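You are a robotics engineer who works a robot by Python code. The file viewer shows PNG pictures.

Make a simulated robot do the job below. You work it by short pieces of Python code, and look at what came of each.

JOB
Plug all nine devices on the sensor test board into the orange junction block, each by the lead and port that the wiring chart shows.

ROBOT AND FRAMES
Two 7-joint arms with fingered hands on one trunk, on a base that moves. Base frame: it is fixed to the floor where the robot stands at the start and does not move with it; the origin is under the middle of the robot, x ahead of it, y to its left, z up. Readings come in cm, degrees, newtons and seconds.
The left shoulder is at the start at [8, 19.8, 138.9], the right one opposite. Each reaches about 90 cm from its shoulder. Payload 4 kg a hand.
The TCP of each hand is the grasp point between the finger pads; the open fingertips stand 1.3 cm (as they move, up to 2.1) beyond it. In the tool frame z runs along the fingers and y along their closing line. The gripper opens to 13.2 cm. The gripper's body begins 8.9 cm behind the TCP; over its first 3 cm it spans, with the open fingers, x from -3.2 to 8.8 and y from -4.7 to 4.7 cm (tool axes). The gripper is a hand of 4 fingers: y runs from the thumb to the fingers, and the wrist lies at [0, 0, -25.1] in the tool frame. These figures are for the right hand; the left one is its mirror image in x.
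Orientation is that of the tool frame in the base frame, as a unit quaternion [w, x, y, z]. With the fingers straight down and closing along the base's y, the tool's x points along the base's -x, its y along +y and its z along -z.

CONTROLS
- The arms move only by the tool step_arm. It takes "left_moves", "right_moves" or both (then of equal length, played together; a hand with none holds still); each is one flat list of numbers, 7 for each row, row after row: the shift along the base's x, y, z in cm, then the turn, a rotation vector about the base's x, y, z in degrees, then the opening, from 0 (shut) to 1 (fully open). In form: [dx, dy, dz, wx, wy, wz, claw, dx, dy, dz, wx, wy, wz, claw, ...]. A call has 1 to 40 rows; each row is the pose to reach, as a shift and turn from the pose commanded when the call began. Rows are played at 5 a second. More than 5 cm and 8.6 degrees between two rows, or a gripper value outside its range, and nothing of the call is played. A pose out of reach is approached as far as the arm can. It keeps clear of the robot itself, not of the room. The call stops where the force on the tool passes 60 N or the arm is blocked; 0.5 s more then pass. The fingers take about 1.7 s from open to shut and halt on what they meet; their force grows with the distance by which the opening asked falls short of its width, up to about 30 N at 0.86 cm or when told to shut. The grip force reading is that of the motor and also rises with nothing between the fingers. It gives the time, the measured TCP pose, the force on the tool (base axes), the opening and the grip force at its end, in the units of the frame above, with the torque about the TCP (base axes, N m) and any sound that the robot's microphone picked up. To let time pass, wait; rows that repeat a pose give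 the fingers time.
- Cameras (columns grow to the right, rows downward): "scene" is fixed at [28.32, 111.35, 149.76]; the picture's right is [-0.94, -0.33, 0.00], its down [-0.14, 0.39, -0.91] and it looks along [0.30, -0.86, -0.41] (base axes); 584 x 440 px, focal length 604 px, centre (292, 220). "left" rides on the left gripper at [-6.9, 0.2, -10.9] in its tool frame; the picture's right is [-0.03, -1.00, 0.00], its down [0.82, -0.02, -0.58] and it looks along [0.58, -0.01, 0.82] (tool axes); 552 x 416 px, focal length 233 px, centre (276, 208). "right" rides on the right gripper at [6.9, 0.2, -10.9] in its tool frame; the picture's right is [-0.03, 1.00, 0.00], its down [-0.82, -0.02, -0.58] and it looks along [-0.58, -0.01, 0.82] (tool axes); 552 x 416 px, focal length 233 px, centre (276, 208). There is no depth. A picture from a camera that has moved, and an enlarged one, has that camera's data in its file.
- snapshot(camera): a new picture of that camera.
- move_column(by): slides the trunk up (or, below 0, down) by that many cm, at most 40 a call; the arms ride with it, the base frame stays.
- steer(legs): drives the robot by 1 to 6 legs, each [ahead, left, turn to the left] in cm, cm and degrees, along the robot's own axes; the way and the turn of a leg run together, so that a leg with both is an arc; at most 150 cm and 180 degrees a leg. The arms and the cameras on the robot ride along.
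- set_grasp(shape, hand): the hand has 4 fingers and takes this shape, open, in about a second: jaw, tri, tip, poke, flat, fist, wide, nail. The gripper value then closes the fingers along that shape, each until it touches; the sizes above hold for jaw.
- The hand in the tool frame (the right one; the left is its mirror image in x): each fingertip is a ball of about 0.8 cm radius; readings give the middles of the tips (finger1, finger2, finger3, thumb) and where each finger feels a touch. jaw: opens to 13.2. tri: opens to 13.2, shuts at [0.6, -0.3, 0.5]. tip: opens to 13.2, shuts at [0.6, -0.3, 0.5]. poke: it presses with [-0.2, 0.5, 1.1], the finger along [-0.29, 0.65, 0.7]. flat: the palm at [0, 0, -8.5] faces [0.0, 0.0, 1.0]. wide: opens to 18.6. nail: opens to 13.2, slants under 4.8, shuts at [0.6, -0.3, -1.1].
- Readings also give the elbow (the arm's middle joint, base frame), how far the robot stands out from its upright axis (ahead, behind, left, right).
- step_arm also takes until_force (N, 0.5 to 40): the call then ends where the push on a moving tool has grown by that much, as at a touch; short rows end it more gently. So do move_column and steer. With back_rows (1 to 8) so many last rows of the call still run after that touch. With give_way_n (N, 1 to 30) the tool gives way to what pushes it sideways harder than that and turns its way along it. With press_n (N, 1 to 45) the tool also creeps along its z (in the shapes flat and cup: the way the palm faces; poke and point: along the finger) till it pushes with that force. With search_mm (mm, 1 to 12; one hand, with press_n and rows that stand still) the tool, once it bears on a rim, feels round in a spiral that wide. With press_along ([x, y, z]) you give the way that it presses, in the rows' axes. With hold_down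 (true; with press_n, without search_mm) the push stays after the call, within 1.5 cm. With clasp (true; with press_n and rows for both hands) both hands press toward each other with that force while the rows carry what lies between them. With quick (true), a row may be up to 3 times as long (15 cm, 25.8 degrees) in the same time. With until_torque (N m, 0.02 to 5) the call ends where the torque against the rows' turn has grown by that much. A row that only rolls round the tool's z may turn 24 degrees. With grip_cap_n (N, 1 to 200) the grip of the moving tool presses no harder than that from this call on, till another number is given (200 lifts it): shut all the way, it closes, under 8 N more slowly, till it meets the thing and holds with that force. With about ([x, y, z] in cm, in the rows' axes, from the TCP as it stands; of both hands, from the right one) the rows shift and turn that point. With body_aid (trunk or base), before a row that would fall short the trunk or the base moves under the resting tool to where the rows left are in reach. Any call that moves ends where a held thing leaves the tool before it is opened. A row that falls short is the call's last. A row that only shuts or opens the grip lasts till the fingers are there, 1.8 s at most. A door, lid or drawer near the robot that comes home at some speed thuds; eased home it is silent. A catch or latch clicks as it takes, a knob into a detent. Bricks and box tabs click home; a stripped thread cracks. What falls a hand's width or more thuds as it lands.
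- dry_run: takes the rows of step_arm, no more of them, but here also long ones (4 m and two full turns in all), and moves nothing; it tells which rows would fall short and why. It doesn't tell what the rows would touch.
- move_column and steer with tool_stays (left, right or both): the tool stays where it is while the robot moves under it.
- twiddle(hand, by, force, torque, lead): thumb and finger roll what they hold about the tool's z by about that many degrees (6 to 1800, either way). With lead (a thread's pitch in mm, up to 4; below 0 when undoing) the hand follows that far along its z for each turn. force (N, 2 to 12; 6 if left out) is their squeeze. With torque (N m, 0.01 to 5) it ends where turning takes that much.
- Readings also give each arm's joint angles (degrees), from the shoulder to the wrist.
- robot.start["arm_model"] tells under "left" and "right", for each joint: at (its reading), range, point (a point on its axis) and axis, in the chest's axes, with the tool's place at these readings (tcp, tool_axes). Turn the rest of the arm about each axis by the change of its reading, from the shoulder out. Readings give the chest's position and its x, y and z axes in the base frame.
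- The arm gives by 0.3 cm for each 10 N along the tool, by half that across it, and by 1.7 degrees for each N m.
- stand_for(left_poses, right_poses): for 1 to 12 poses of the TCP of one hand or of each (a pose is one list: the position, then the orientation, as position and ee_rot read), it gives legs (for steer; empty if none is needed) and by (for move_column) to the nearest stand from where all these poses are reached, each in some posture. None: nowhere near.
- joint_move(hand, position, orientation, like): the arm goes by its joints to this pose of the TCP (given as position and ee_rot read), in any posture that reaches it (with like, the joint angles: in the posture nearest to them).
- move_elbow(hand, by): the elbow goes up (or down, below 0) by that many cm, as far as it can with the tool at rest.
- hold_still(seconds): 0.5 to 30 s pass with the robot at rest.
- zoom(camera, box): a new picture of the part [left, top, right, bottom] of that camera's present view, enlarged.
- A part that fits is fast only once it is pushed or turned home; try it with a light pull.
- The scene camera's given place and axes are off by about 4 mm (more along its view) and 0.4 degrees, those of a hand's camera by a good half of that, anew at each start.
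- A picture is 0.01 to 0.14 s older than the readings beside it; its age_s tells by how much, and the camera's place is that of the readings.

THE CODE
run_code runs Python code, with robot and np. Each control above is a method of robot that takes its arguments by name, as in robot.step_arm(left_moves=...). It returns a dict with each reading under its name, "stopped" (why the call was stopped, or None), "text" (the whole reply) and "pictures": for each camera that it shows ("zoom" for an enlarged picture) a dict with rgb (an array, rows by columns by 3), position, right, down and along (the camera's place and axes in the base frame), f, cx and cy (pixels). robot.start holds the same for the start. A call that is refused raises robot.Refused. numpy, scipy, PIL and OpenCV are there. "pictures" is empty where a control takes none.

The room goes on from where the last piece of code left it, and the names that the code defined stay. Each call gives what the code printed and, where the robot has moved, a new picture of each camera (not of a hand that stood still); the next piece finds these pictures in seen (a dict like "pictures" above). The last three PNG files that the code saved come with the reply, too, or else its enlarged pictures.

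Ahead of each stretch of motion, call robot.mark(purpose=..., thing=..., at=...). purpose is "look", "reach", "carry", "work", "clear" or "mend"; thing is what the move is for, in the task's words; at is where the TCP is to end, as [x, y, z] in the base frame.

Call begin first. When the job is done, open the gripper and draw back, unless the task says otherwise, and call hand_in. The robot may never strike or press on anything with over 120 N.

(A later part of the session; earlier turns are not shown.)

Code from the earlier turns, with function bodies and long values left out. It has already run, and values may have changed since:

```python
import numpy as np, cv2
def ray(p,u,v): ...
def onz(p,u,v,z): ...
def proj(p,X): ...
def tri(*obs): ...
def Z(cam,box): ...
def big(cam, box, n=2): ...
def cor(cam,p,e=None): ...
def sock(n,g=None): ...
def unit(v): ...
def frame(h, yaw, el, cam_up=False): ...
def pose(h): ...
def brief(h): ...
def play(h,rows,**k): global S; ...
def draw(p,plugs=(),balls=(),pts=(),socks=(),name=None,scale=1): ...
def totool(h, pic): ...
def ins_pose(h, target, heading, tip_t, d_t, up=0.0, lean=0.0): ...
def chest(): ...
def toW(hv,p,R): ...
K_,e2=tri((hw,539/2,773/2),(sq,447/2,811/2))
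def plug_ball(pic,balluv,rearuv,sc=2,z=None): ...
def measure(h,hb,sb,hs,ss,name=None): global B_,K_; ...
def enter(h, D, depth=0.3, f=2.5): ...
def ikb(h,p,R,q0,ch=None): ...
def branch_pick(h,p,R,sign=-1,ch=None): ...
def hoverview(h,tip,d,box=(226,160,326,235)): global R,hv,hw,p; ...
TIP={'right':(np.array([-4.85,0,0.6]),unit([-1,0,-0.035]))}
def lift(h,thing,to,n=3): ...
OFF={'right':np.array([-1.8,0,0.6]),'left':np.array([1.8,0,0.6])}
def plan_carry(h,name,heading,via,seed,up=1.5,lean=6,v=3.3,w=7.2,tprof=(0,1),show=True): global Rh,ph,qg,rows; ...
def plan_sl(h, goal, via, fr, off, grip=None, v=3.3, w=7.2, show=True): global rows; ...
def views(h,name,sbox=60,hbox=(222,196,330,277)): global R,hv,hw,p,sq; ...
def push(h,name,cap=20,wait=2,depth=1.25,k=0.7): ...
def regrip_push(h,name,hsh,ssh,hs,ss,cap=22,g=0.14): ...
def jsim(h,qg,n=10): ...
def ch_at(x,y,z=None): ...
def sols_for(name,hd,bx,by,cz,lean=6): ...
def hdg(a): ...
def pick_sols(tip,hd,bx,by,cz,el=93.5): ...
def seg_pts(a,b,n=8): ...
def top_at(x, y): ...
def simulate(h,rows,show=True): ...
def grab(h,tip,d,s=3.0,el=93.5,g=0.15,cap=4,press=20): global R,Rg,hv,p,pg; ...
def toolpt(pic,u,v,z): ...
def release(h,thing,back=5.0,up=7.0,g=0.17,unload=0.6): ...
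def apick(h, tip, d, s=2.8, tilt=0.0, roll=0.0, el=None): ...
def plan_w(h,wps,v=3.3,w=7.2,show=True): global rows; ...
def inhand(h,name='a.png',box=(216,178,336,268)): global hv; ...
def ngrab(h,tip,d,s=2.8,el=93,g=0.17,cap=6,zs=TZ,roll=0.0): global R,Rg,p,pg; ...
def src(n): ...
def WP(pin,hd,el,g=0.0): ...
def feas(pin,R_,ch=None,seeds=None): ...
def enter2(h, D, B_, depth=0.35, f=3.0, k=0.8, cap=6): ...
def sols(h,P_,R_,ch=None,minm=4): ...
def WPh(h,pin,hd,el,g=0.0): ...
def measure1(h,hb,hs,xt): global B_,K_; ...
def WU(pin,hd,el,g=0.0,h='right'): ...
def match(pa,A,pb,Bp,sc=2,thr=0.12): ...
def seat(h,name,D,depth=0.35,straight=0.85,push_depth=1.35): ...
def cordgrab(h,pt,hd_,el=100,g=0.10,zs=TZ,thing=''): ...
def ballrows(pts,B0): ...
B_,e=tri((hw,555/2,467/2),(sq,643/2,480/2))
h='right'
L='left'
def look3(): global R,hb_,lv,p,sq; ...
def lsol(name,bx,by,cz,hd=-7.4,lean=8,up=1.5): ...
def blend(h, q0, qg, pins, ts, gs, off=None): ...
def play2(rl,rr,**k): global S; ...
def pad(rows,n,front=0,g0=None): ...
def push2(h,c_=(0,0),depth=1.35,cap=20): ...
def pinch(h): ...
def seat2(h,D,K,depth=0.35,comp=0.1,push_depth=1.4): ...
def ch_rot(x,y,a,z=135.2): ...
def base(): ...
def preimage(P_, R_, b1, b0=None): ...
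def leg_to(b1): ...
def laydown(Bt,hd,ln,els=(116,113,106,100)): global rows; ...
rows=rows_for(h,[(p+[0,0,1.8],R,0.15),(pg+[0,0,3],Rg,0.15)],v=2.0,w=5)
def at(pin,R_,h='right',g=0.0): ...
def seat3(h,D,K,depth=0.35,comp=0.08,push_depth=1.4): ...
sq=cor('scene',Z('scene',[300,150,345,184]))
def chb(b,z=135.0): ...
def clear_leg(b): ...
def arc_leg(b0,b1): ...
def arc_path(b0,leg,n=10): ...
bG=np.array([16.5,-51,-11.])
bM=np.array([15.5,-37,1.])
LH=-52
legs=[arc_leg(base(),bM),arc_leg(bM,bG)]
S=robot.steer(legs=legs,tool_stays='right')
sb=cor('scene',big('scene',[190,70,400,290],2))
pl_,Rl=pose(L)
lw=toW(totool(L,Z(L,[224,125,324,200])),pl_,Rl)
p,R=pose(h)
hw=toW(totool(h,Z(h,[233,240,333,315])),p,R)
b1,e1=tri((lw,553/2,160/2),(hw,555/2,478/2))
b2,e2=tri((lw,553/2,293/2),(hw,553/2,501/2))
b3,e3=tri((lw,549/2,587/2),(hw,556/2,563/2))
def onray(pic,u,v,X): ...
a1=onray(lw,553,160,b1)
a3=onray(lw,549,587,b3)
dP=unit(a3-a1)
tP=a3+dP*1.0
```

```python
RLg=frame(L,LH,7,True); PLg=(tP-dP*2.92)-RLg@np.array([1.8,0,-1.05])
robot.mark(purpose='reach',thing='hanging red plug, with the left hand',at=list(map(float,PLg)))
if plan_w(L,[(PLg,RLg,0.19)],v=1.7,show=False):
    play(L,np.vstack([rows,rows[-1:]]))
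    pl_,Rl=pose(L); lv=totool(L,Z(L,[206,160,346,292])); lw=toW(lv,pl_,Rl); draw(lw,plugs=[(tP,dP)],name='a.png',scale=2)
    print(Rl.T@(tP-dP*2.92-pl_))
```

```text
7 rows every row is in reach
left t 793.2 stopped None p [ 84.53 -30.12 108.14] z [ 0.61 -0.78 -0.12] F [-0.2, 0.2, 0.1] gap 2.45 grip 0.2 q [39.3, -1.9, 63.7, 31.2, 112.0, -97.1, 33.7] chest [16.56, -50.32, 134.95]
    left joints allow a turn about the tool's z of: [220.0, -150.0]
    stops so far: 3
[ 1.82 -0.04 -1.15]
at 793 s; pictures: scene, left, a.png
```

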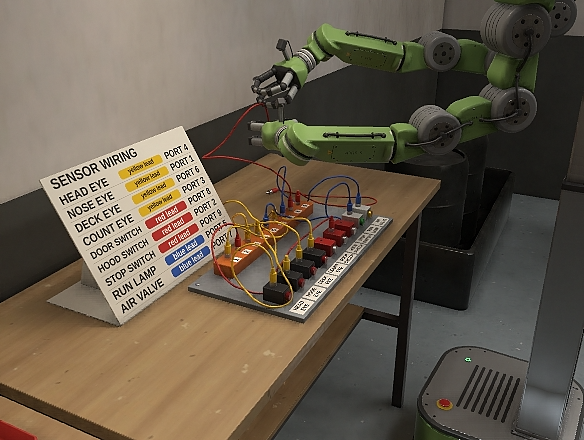

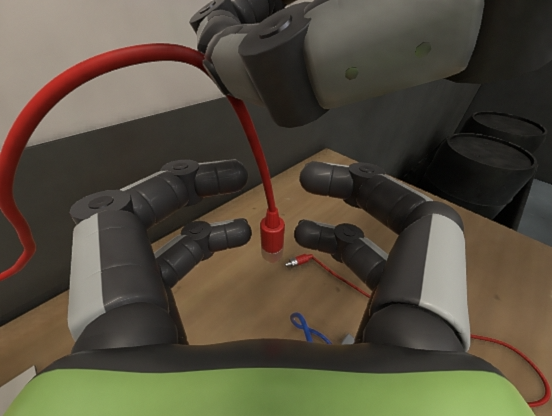

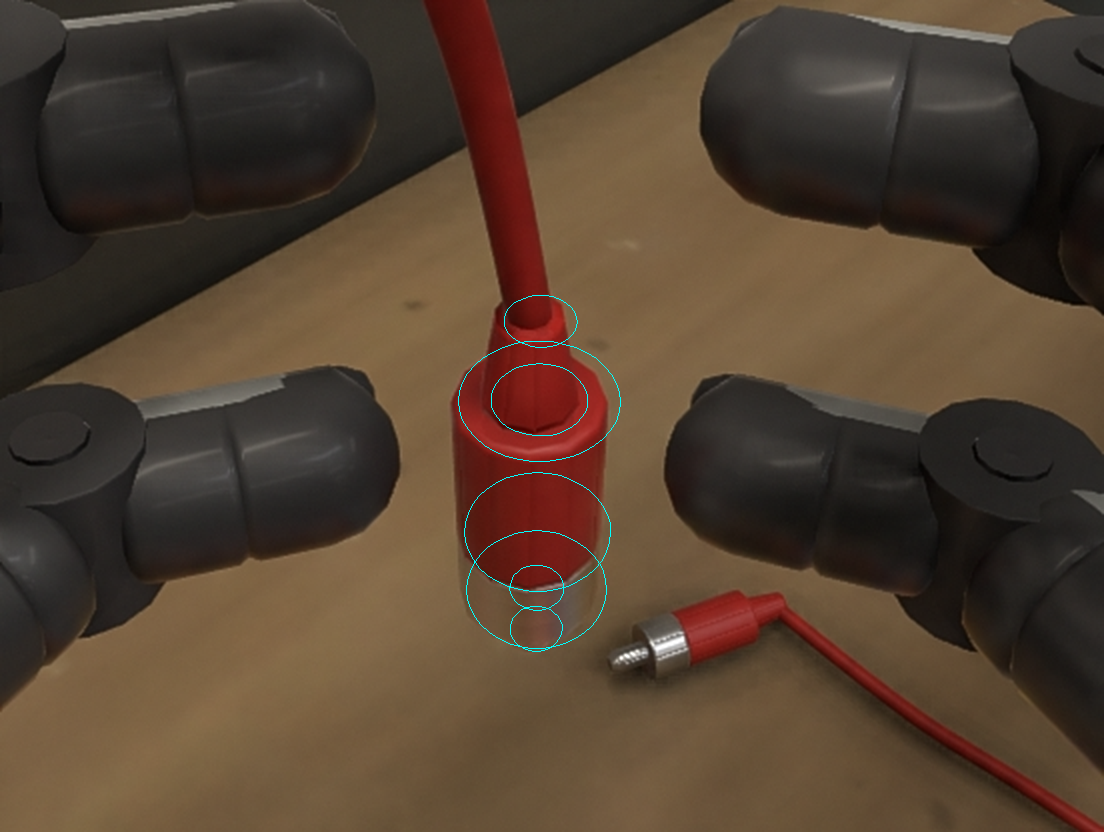

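```python
play(L,[[0,0,0,0,0,0,0]]*5,grip_cap_n=7); print(S[L+'_fingertips'])
TIP[L]=(np.array([4.72,-0.03,-0.6]),unit([0.99,0,0.15])); inhand(L,box=(206,160,346,292))
```

```text
left t 795.6 stopped None p [ 84.52 -30.12 108.14] z [ 0.61 -0.79 -0.12] F [0.7, 0.1, 0.3] gap 0.01 grip 7.1 q [39.3, -1.8, 63.7, 31.2, 112.0, -97.2, 33.7] chest [16.56, -50.33, 134.95]
    left_touch: [-, [1.82, 0.65, -1.1], [1.9, -0.71, -1.1], -]
    left joints allow a turn about the tool's z of: [220.0, -150.0]
    stops so far: 3
[[-1.78, 0.39, -0.87], [1.79, 1.2, -1.14], [1.73, -1.28, -1.09], [-1.83, -0.57, -1.01]]
at 796 s; pictures: scene, left, a.png
```

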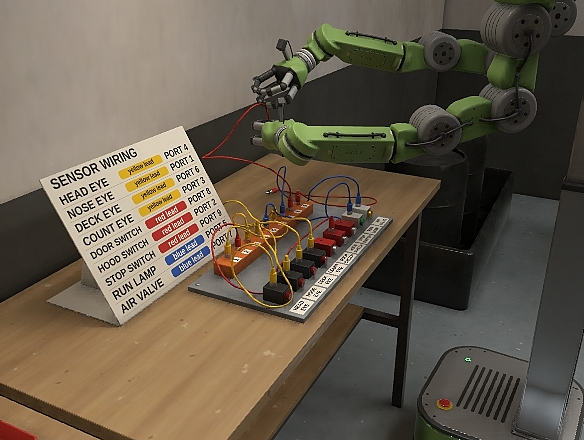

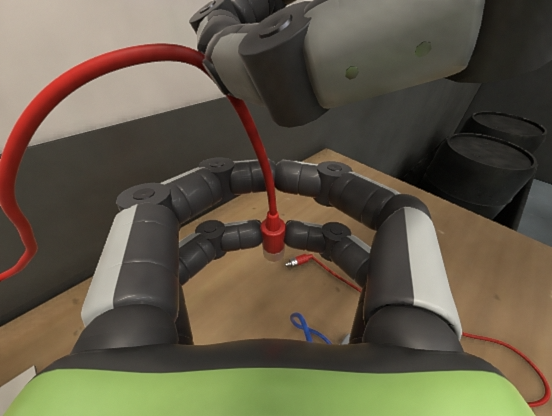

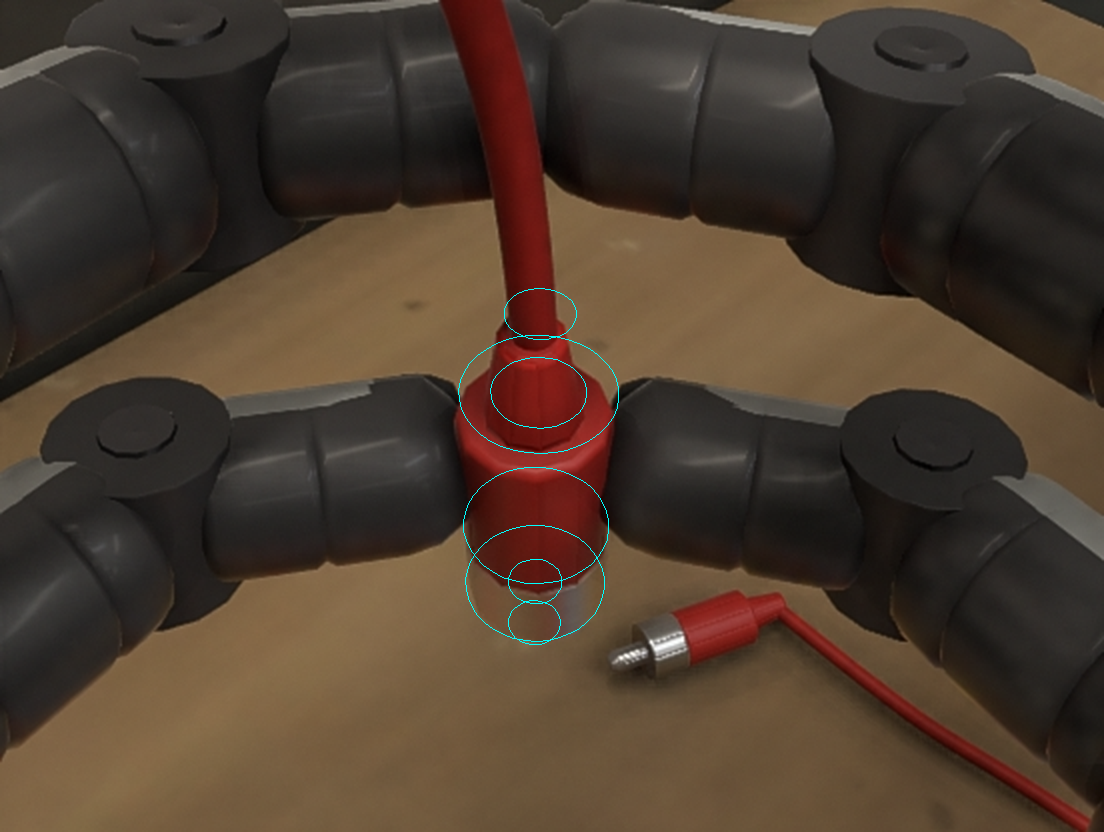

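```python
p,R=pose(h); pr=p+R@OFF[h]; fr=unit([R[0,2],R[1,2],0])
wps=[at(pr,R,g=0.10),at(pr-fr*3+[0,0,1.2],R,g=0.14),WPh(h,pr-fr*12+[0,0,3],56,28,0.17),WPh(h,(70,-60,119),32,28,0.17)]
ok=plan_w(h,wps,v=3.2)
if ok:
    robot.mark(purpose='clear',thing='red lead of port 8 (right hand lets go)',at=list(map(float,wps[-1][0])))
    play(h,np.vstack([[[0,0,0,0,0,0,0.1]],rows]))
    inhand(L,box=(206,160,346,292))
    sb=cor('scene',big('scene',[190,70,400,290],2)); draw(sb,name='b.png')
```

```text
3 [ 82.7 -29.7 118.2] wrist [ 72. -49. 130.] elb [ 44. -61. 124.] [-34  32  57  19  58 -69  65] 
6 [ 78.7 -37.9 119.6] wrist [ 66. -56. 131.] elb [ 38. -65. 121.] [-29   7  81  29  57 -76  76] 
9 [ 75.3 -46.5 119.9] wrist [ 60. -62. 132.] elb [ 33. -68. 119.] [-24 -16  93  45  54 -80  83] 
12 [ 72.5 -55.4 120.1] wrist [ 55. -68. 132.] elb [ 28. -70. 116.] [-16 -31  93  66  54 -86  90] 
14 [ 71.5 -59.  120.1] wrist [ 53. -71. 132.] elb [ 27. -71. 115.] [-12 -35  93  72  54 -87  91] 
14 rows every row is in reach
right t 799.9 stopped None p [ 71.45 -59.23 120.01] z [ 0.75  0.47 -0.47] F [-0.2, 0.4, 0.7] gap 2.2 grip 0.1 q [-11.7, -37.9, 96.2, 69.6, 53.7, -85.5, 89.1] chest [16.37, -50.49, 134.94]
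    left_touch: [-, [1.82, 0.71, -1.22], [1.94, -0.67, -1.14], -]
    right joints allow a turn about the tool's z of: [80.0, -280.0]
    stops so far: 3
at 800 s; pictures: scene, right, a.png, b.png
```

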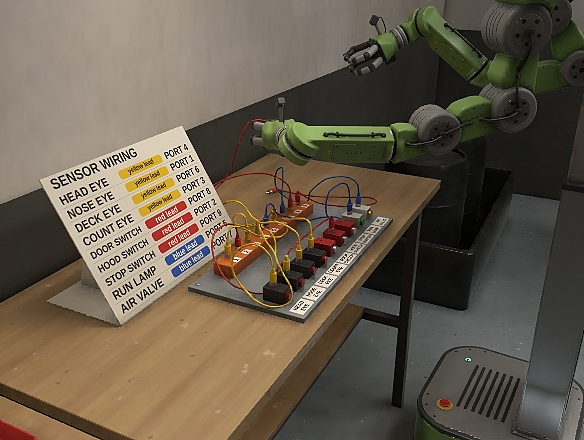

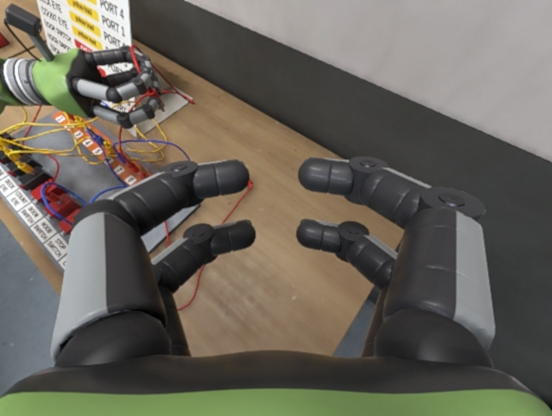

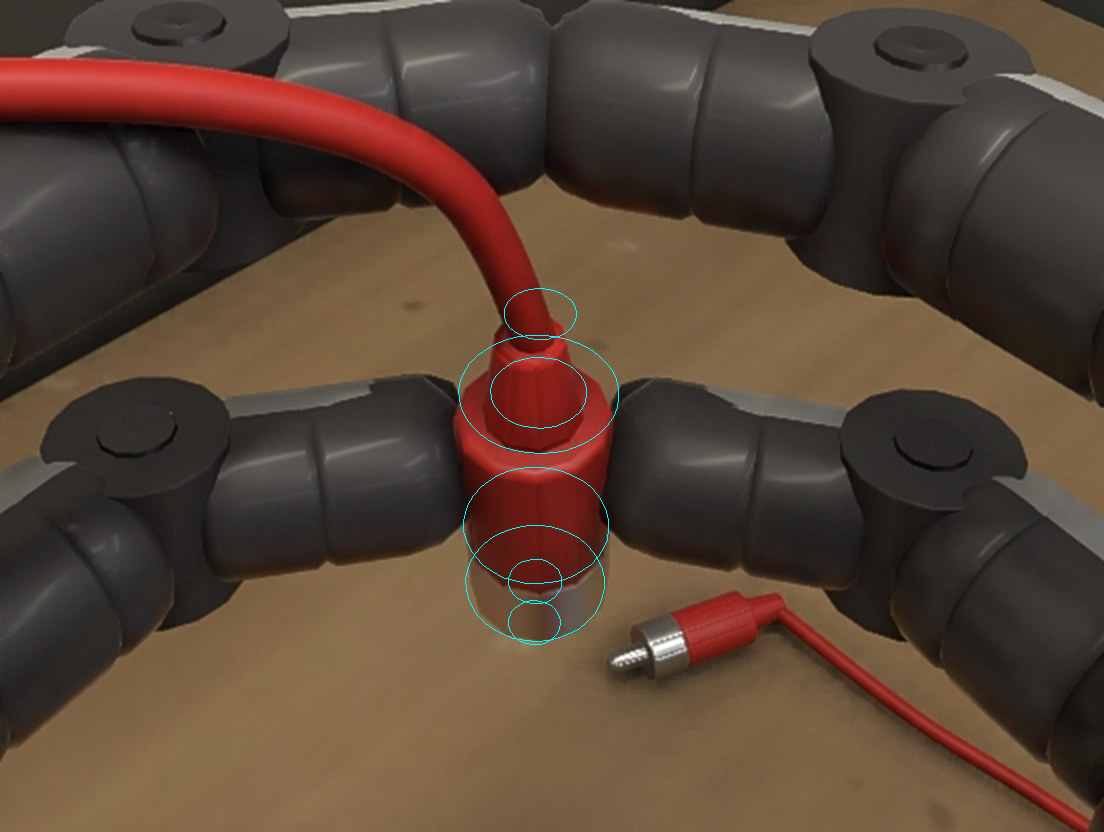

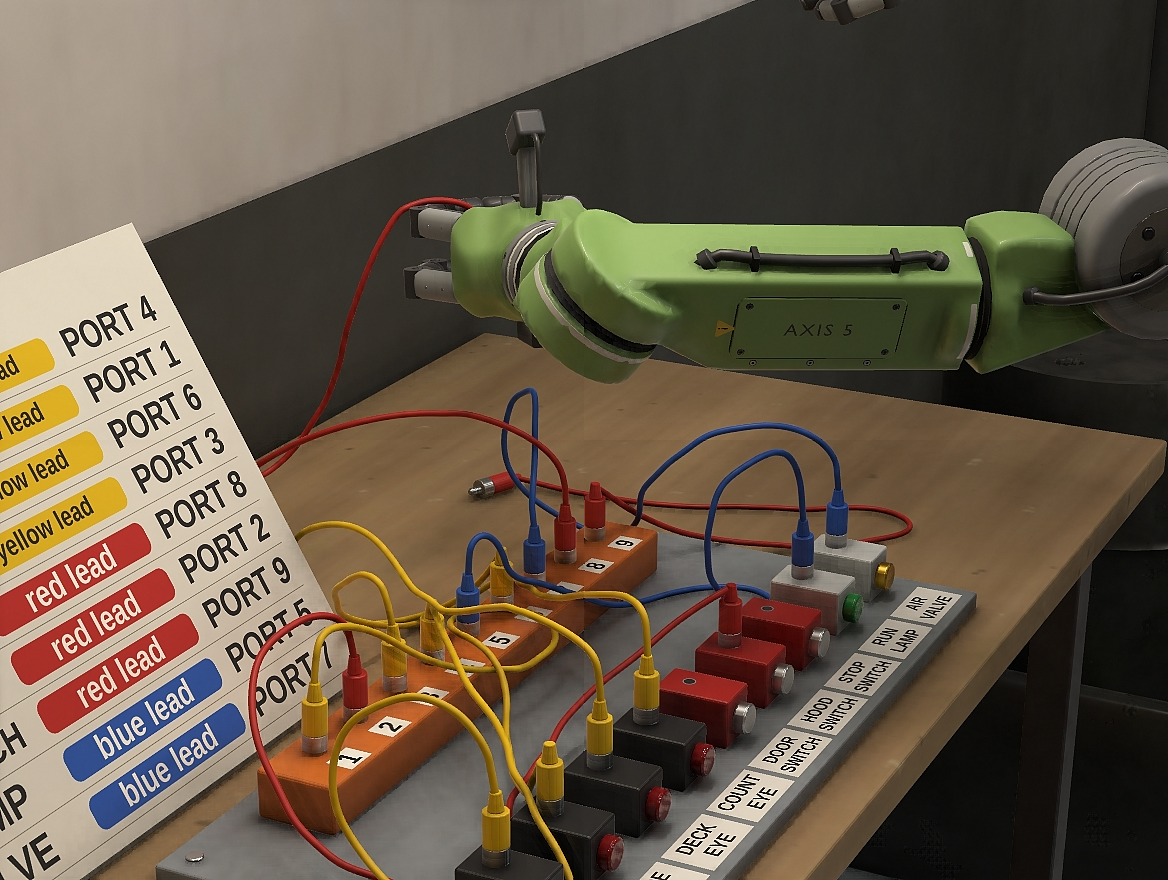

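```python
pl_,Rl=pose(L); p,R=pose(h)
lv=totool(L,Z(L,[234,200,314,275])); lw=toW(lv,pl_,Rl)
TIP[L]=(np.array([4.68,-0.03,-0.6]),unit([0.98,0,0.22]))
tw=pl_+Rl@TIP[L][0]; dw=Rl@TIP[L][1]
u,v=proj(toW(totool(h,seen['right']),p,R),tw-dw*2.4); print(u,v)
hw=toW(totool(h,Z(h,[u-40,v-30,u+40,v+30])),p,R); draw(hw,plugs=[(tw,dw)],name='c.png',scale=2); draw(lw,plugs=[(tw,dw)],name='a.png',scale=2)
```

```text
156.55183494103224 99.18316483363526
at 800 s; pictures: c.png, a.png
```

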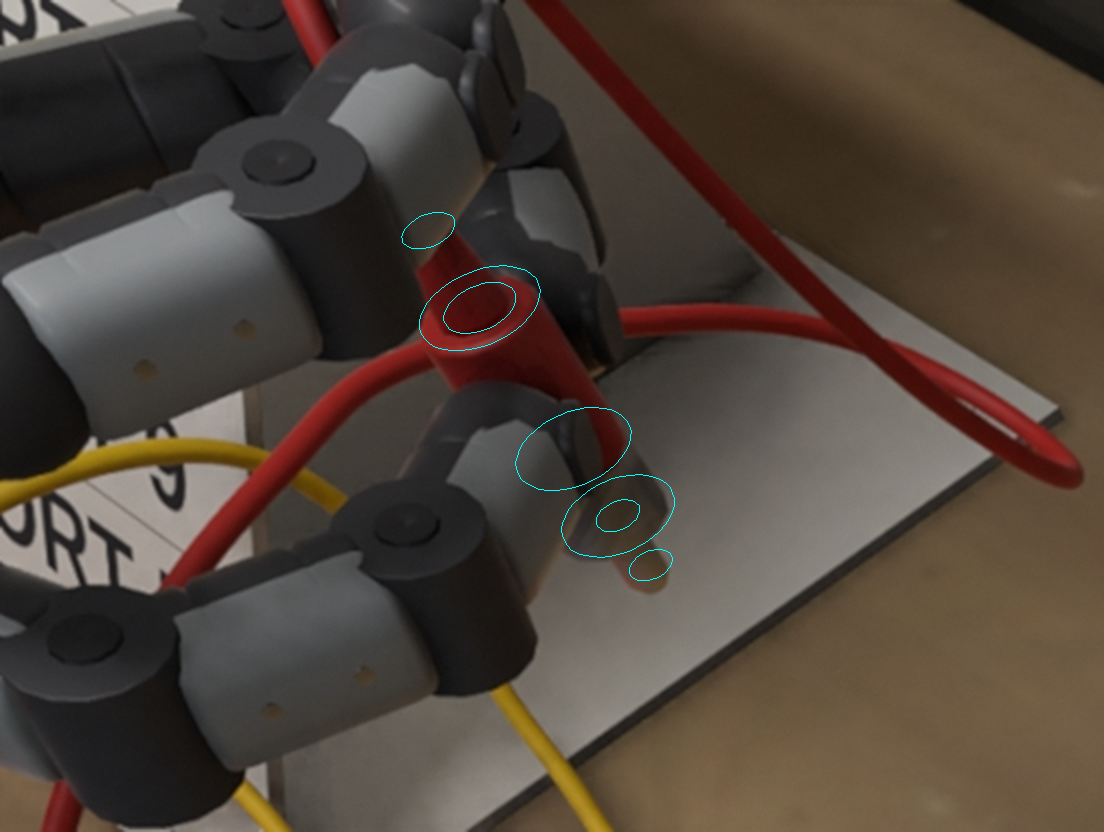

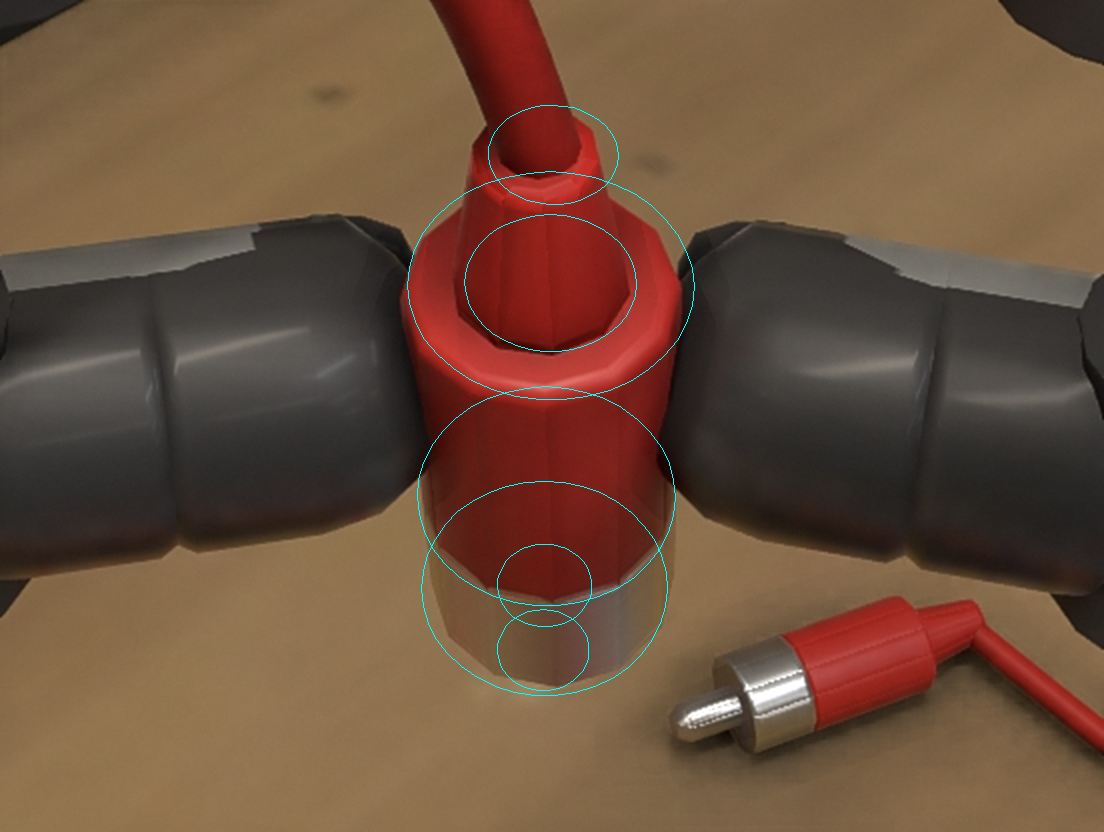

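```python
TIP[L]=(np.array([4.70,-0.05,-0.56]),unit([0.975,-0.02,0.22]))
gD=ins_pose(L,sock('DOOR'),-9.5,*TIP[L],up=1.5,lean=0); pD=gD[0]+gD[1]@OFF[L]; print(gD[0],gD[1][:,2],pD)
wps=[WPh(L,(78,-22.5,107.3),-43,8),WPh(L,(68.5,-12.5,105.8),-24,10),at(pD+[-0.8,0.1,6.5],gD[1],L),at(pD+[-0.5,0.08,2.5],gD[1],L),(gD[0],gD[1],0)]
print(plan_w(L,wps,v=2.4,w=6))
```

```text
[64.37 -7.7  96.19] [ 0.96 -0.16 -0.22] [62.93 -7.42 94.67]
3 [ 81.3 -26.1 108.8] wrist [ 64.  -8. 112.] elb [ 39. -25. 113.] [ 45 -11  70  36 111 -98  36] 
6 [ 76.7 -20.7 108.8] wrist [ 57.  -5. 113.] elb [ 35. -26. 112.] [ 54 -22  76  43 111 -99  39] 
9 [ 72.  -15.3 108. ] wrist [ 50.  -4. 112.] elb [ 31. -28. 112.] [ 63 -32  80  50 110 -99  39] 
12 [ 66.7 -10.3 106.1] wrist [ 43.  -3. 111.] elb [ 29. -30. 112.] [ 74 -40  81  55 108 -99  37]  FOLD
13 [ 64.8  -8.7 104.9] wrist [ 41.  -2. 110.] elb [ 29. -31. 111.] [ 77 -42  80  56 107 -98  35]  FOLD
14 [ 63.7  -7.7 103.4] wrist [ 40.  -3. 109.] elb [ 28. -31. 111.] [ 79 -44  79  57 106 -96  33]  FOLD
15 [ 63.6  -7.6 101.5] wrist [ 39.  -4. 107.] elb [ 28. -32. 111.] [ 79 -44  77  57 105 -93  29]  FOLD
16 [63.8 -7.6 99. ] wrist [ 40.  -4. 104.] elb [ 28. -32. 110.] [ 79 -41  74  54 105 -91  25]  FOLD
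17 [64.2 -7.7 97.1] wrist [ 40.  -4. 103.] elb [ 28. -31. 110.] [ 78 -39  71  52 105 -90  22]  FOLD
18 [64.4 -7.7 96.2] wrist [ 40.  -4. 102.] elb [ 28. -31. 109.] [ 78 -38  70  51 105 -89  21] 
18 rows every row is in reach
False
at 800 s; pictures: scene
```

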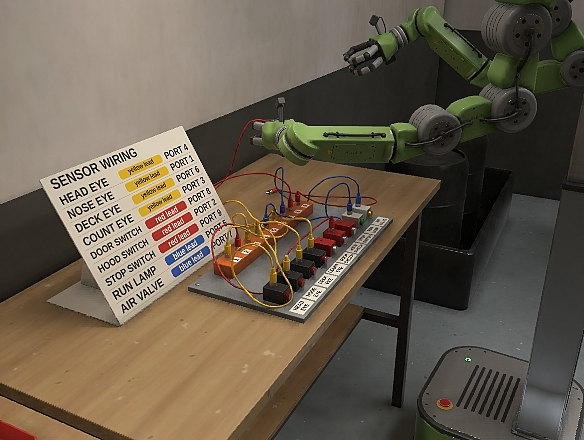

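```python
robot.mark(purpose='carry',thing='red plug to the DOOR SWITCH',at=list(map(float,gD[0])))
S=robot.move_column(by=6.0); brief(L)
wps=[WPh(L,(78,-22,111),-43,8),WPh(L,(69,-12,106.3),-25,10),at(pD+[-0.3,0.1,6.0],gD[1],L),at(pD+[-0.3,0.05,2.5],gD[1],L),(gD[0],gD[1],0)]
print(plan_w(L,wps,v=2.4,w=6))
```

```text
left t 801.2 stopped None p [ 84.4  -30.17 114.19] z [ 0.61 -0.78 -0.12] F [-0.8, 0.0, -0.2] gap 0.01 grip 7.0 q [39.3, -1.6, 64.0, 30.4, 112.0, -97.1, 33.5] chest [16.44, -50.41, 140.77]
    left_touch: [-, [1.81, 0.74, -1.2], [2.0, -0.68, -1.06], -]
    stops so far: 3
3 [ 81.3 -25.9 113.4] wrist [ 64.  -8. 117.] elb [ 39. -25. 119.] [ 45 -10  69  35 112 -98  35] 
6 [ 77.  -20.4 111.8] wrist [ 58.  -5. 116.] elb [ 35. -26. 118.] [ 54 -19  72  40 111 -99  34] 
9 [ 72.6 -15.1 109.4] wrist [ 51.  -3. 114.] elb [ 32. -27. 117.] [ 63 -27  74  44 110 -98  32] 
12 [ 67.7 -10.4 106.3] wrist [ 44.  -2. 111.] elb [ 30. -29. 116.] [ 72 -33  73  47 109 -97  28] 
15 [ 64.1  -7.6 101.5] wrist [ 40.  -4. 107.] elb [ 28. -31. 115.] [ 78 -38  70  50 105 -90  20]  FOLD
18 [64.4 -7.7 96.2] wrist [ 40.  -4. 102.] elb [ 29. -30. 114.] [ 78 -31  62  43 107 -87  11] 
18 rows every row is in reach
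False
at 801 s; pictures: scene, right, left
```

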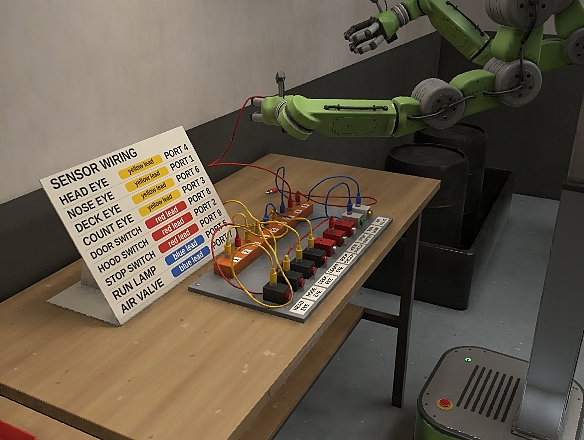

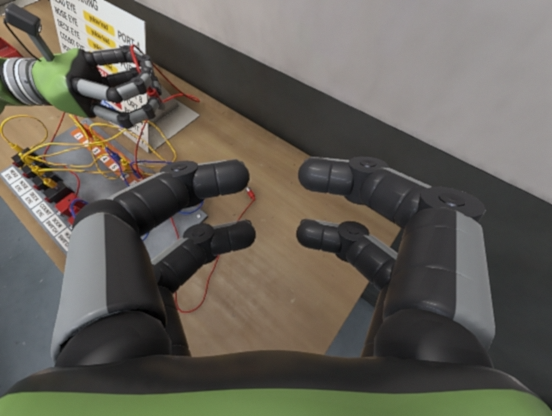

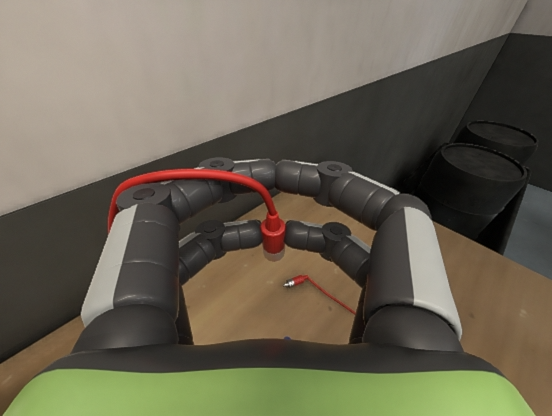

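```python
wps=[WPh(L,(78,-22,111),-43,8),WPh(L,(69,-12,105.8),-25,10),at(pD+[0.2,-0.1,6.0],gD[1],L),at(pD+[-0.1,0.0,3.0],gD[1],L)]
plan_w(L,wps,v=2.4,w=6,show=False); play(L,rows)
pl_,Rl=pose(L); lv=totool(L,big(L,[146,130,406,326],2)); lw=toW(lv,pl_,Rl); draw(lw,plugs=[(pl_+Rl@TIP[L][0],Rl@TIP[L][1])],pts=[sock('DOOR')],name='a.png')
sb=cor('scene',big('scene',[215,160,400,300],2)); draw(sb,pts=[sock('DOOR')],name='b.png')
```

```text
15 [ 64.5  -7.8 102. ] wrist [ 40.  -4. 108.] elb [ 28. -31. 115.] [ 77 -39  71  50 105 -89  20]  FOLD
17 rows every row is in reach
left t 805.3 stopped None p [64.35 -7.73 99.1 ] z [ 0.96 -0.15 -0.22] F [0.2, -0.2, -0.5] gap 0.01 grip 7.5 q [78.2, -34.6, 64.5, 49.0, 105.7, -88.3, 16.1] chest [16.37, -50.41, 140.77]
    left_touch: [-, [1.84, 0.73, -1.27], [1.96, -0.6, -1.11], -]
    left joints allow a turn about the tool's z of: [200.0, -170.0]
    stops so far: 3
at 805 s; pictures: scene, left, a.png, b.png
```

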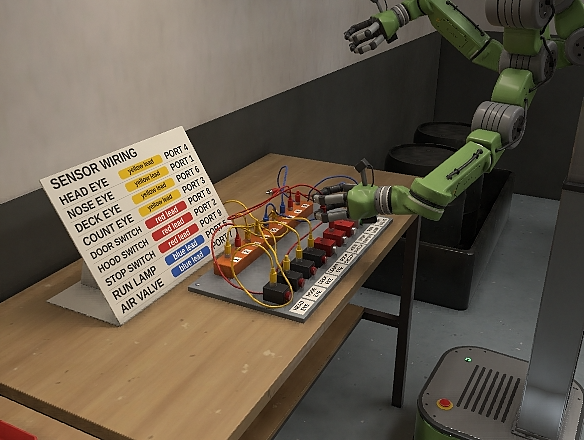

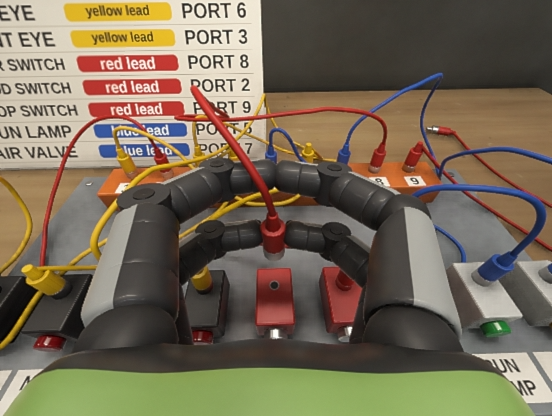

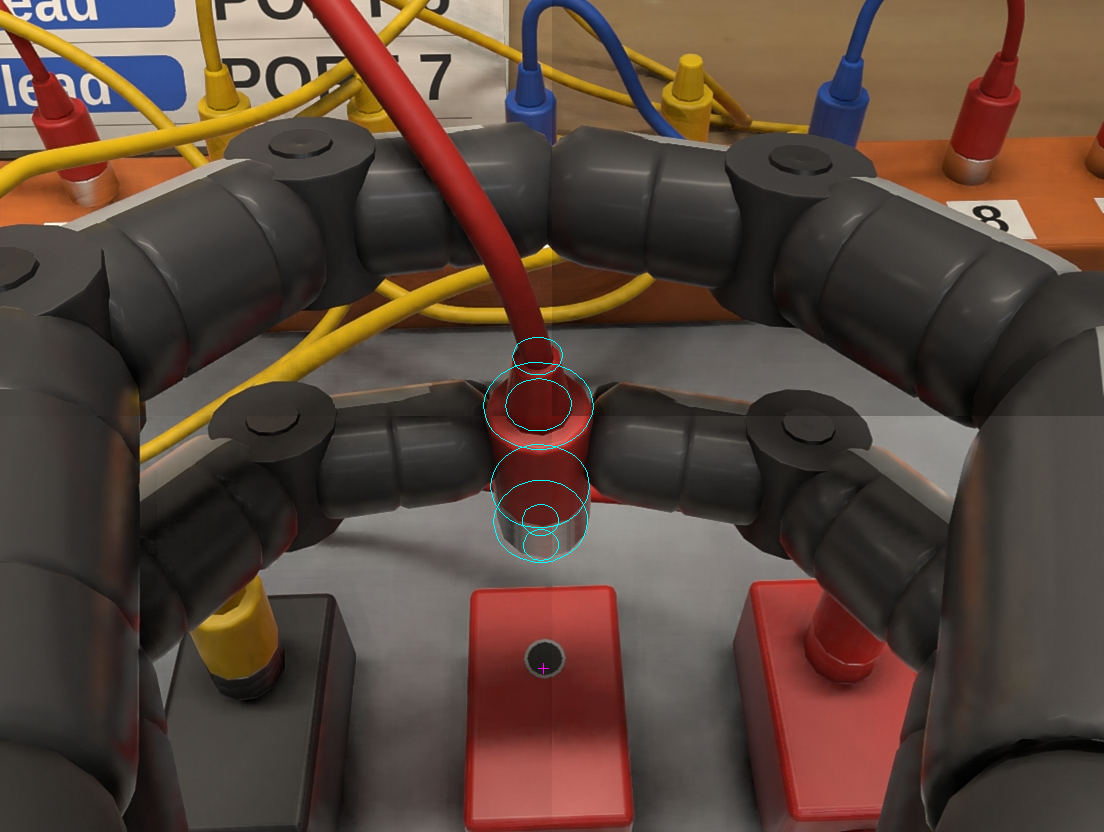

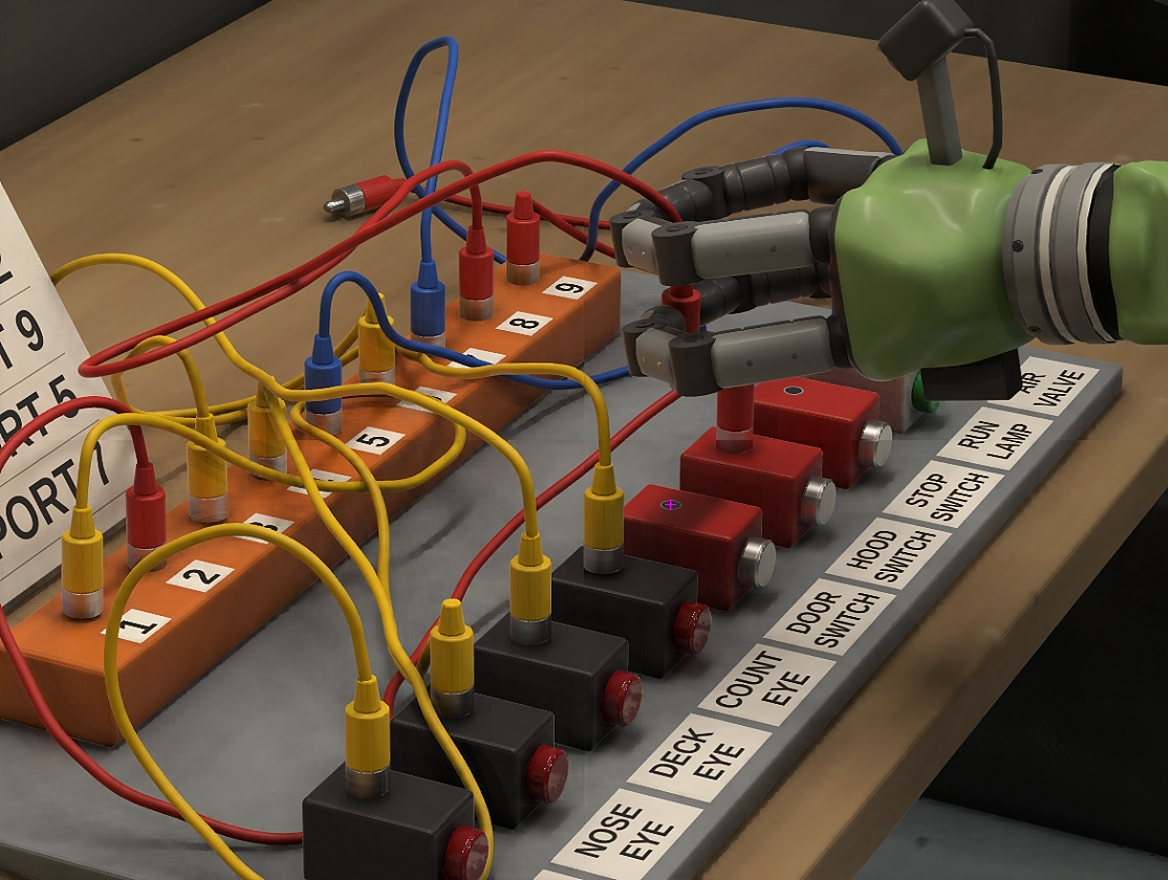

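```python
KD=onz(lw,545,658,90.22); print(KD,sock('DOOR'))
tw=pl_+Rl@TIP[L][0]; print(tw,Rl@TIP[L][1]); m=KD+[0,0,1.1]-tw
play(L,[[m[0]*a,m[1]*a,m[2]*b,0,0,0,0] for a,b in ((0.6,0.3),(1,0.65),(1,0.9),(1,1))])
views(L,'DOOR',sbox=50,hbox=(226,212,322,284)); draw(hw,plugs=[(p+R@TIP[L][0],R@TIP[L][1])],name='a.png',scale=2);  draw(sq,plugs=[(p+R@TIP[L][0],R@TIP[L][1])],name='b.png',scale=2)
```

```text
[63.02 -7.45 90.22] [62.82 -7.4  90.22]
[62.8  -7.41 94.64] [ 0.    0.01 -1.  ]
left t 806.4 stopped None p [64.47 -7.77 95.96] z [ 0.96 -0.15 -0.22] F [-1.0, 0.8, -0.1] gap 0.01 grip 7.3 q [77.7, -30.2, 59.2, 45.2, 106.5, -86.7, 10.8] chest [16.36, -50.44, 140.77]
    left_touch: [-, [1.86, 0.69, -1.23], [1.92, -0.68, -1.08], -]
    left joints allow a turn about the tool's z of: [190.0, -170.0]
    stops so far: 3
at 806 s; pictures: scene, left, a.png, b.png
```

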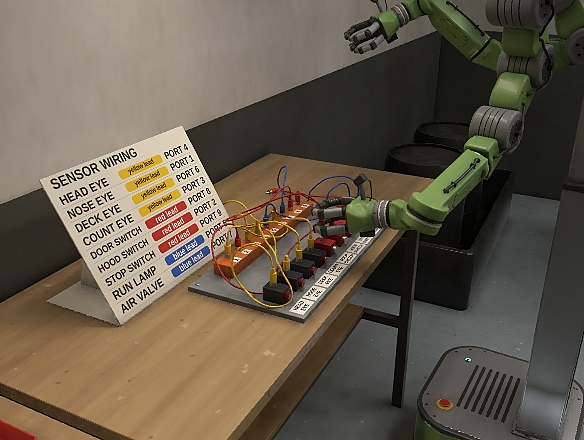

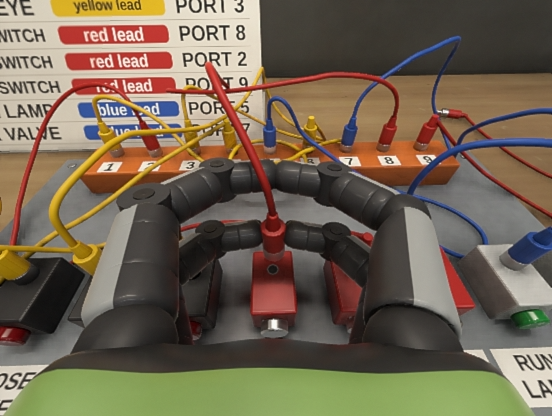

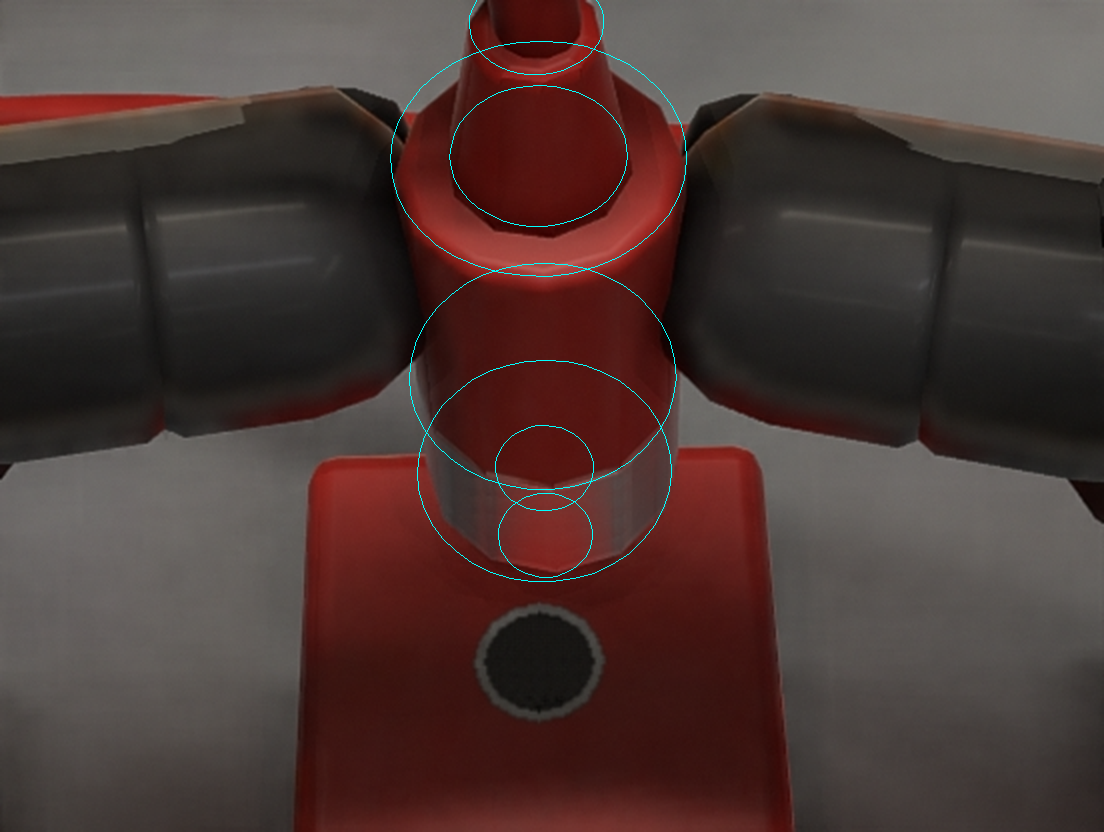

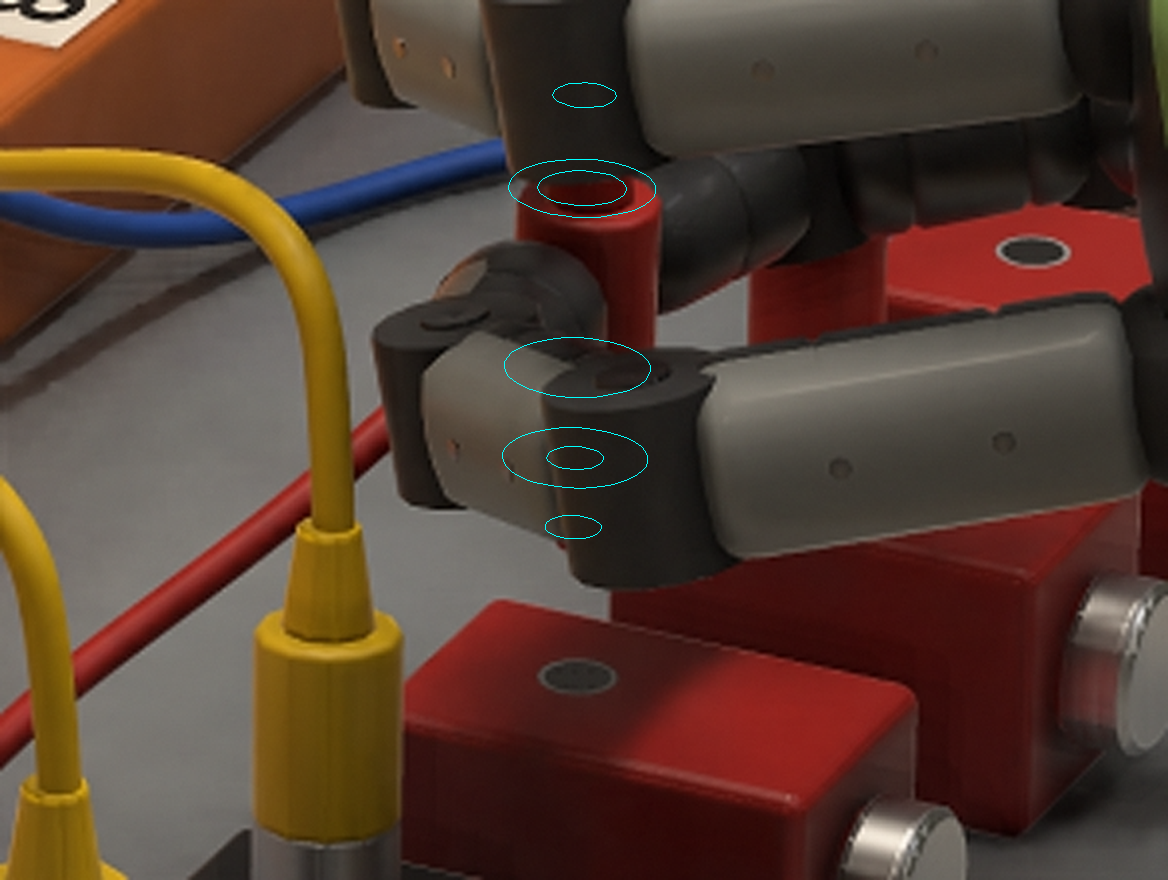

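```python
D=measure1(L,(551,531),(539,662),4.44)
Ks,e=tri((hw,539/2,662/2),(sq,577/2,677/2)); print('socket by two cams',Ks,e, 'pinch',pinch(L))
print('ball in scene',proj(sq,B_)*2,'socket',proj(sq,K_)*2)
```

```text
ball tool [ 4.44 -0.08 -0.59] ball [62.94 -7.49 91.76] socket [62.93 -7.39 90.22] diff [-0.01  0.1  -1.54]
socket by two cams [62.87 -7.39 90.23] [0.05, 0.05] pinch [63.06 -7.54 94.48]
ball in scene [571.78 526.21] socket [566.66 674.78]
at 806 s; pictures: none, as the robot has not moved
```

```python
robot.mark(purpose='work',thing='red plug into the DOOR SWITCH',at=[64.45,-7.7,93.7])
D=np.array([-0.03,0.09,-1.54]); p0=pose(L)[0]; z0=D[2]+0.27
play(L,[[D[0]*.7,D[1]*.7,(z0+0.4)*0.55,0,0,0,0],[D[0],D[1],z0+0.4,0,0,0,0]])
e=np.array([D[0],D[1],z0+0.4])-(pose(L)[0]-p0); print('residual',e)
play(L,[[e[0]*.7,e[1]*.7,e[2]*0.5-z,0,0,0,0] for z in (0.2,0.4,0.55,0.68)],until_force=3.5)
print(pose(L)[0]-p0,z0)
views(L,'DOOR',sbox=50,hbox=(226,212,322,284)); draw(hw,plugs=[(p+R@TIP[L][0],R@TIP[L][1])],pts=[K_],name='a.png',scale=2)
```

```text
left t 807.3 stopped None p [64.49 -7.56 95.07] z [ 0.96 -0.15 -0.22] F [-0.4, -0.2, -0.1] gap 0.01 grip 7.9 q [77.8, -28.3, 57.7, 42.8, 107.0, -86.5, 8.7] chest [16.36, -50.55, 141.13]
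    left_touch: [-, [1.81, 0.74, -1.29], [1.94, -0.68, -1.03], -]
    left joints allow a turn about the tool's z of: [190.0, -180.0]
    stops so far: 3
residual [-0.05 -0.12  0.02]
left t 808.4 stopped None p [64.31 -7.69 94.47] z [ 0.96 -0.15 -0.22] F [-0.1, 0.4, 1.4] gap 0.01 grip 6.5 q [77.9, -27.7, 56.7, 42.2, 107.1, -86.4, 7.7] chest [16.33, -50.59, 141.13]
    left_touch: [-, [1.83, 0.7, -1.11], [1.85, -0.71, -1.05], -]
    left joints allow a turn about the tool's z of: [190.0, -180.0]
    stops so far: 3
[-0.16  0.08 -1.49] -1.27
at 808 s; pictures: scene, left, b.png, a.png
```

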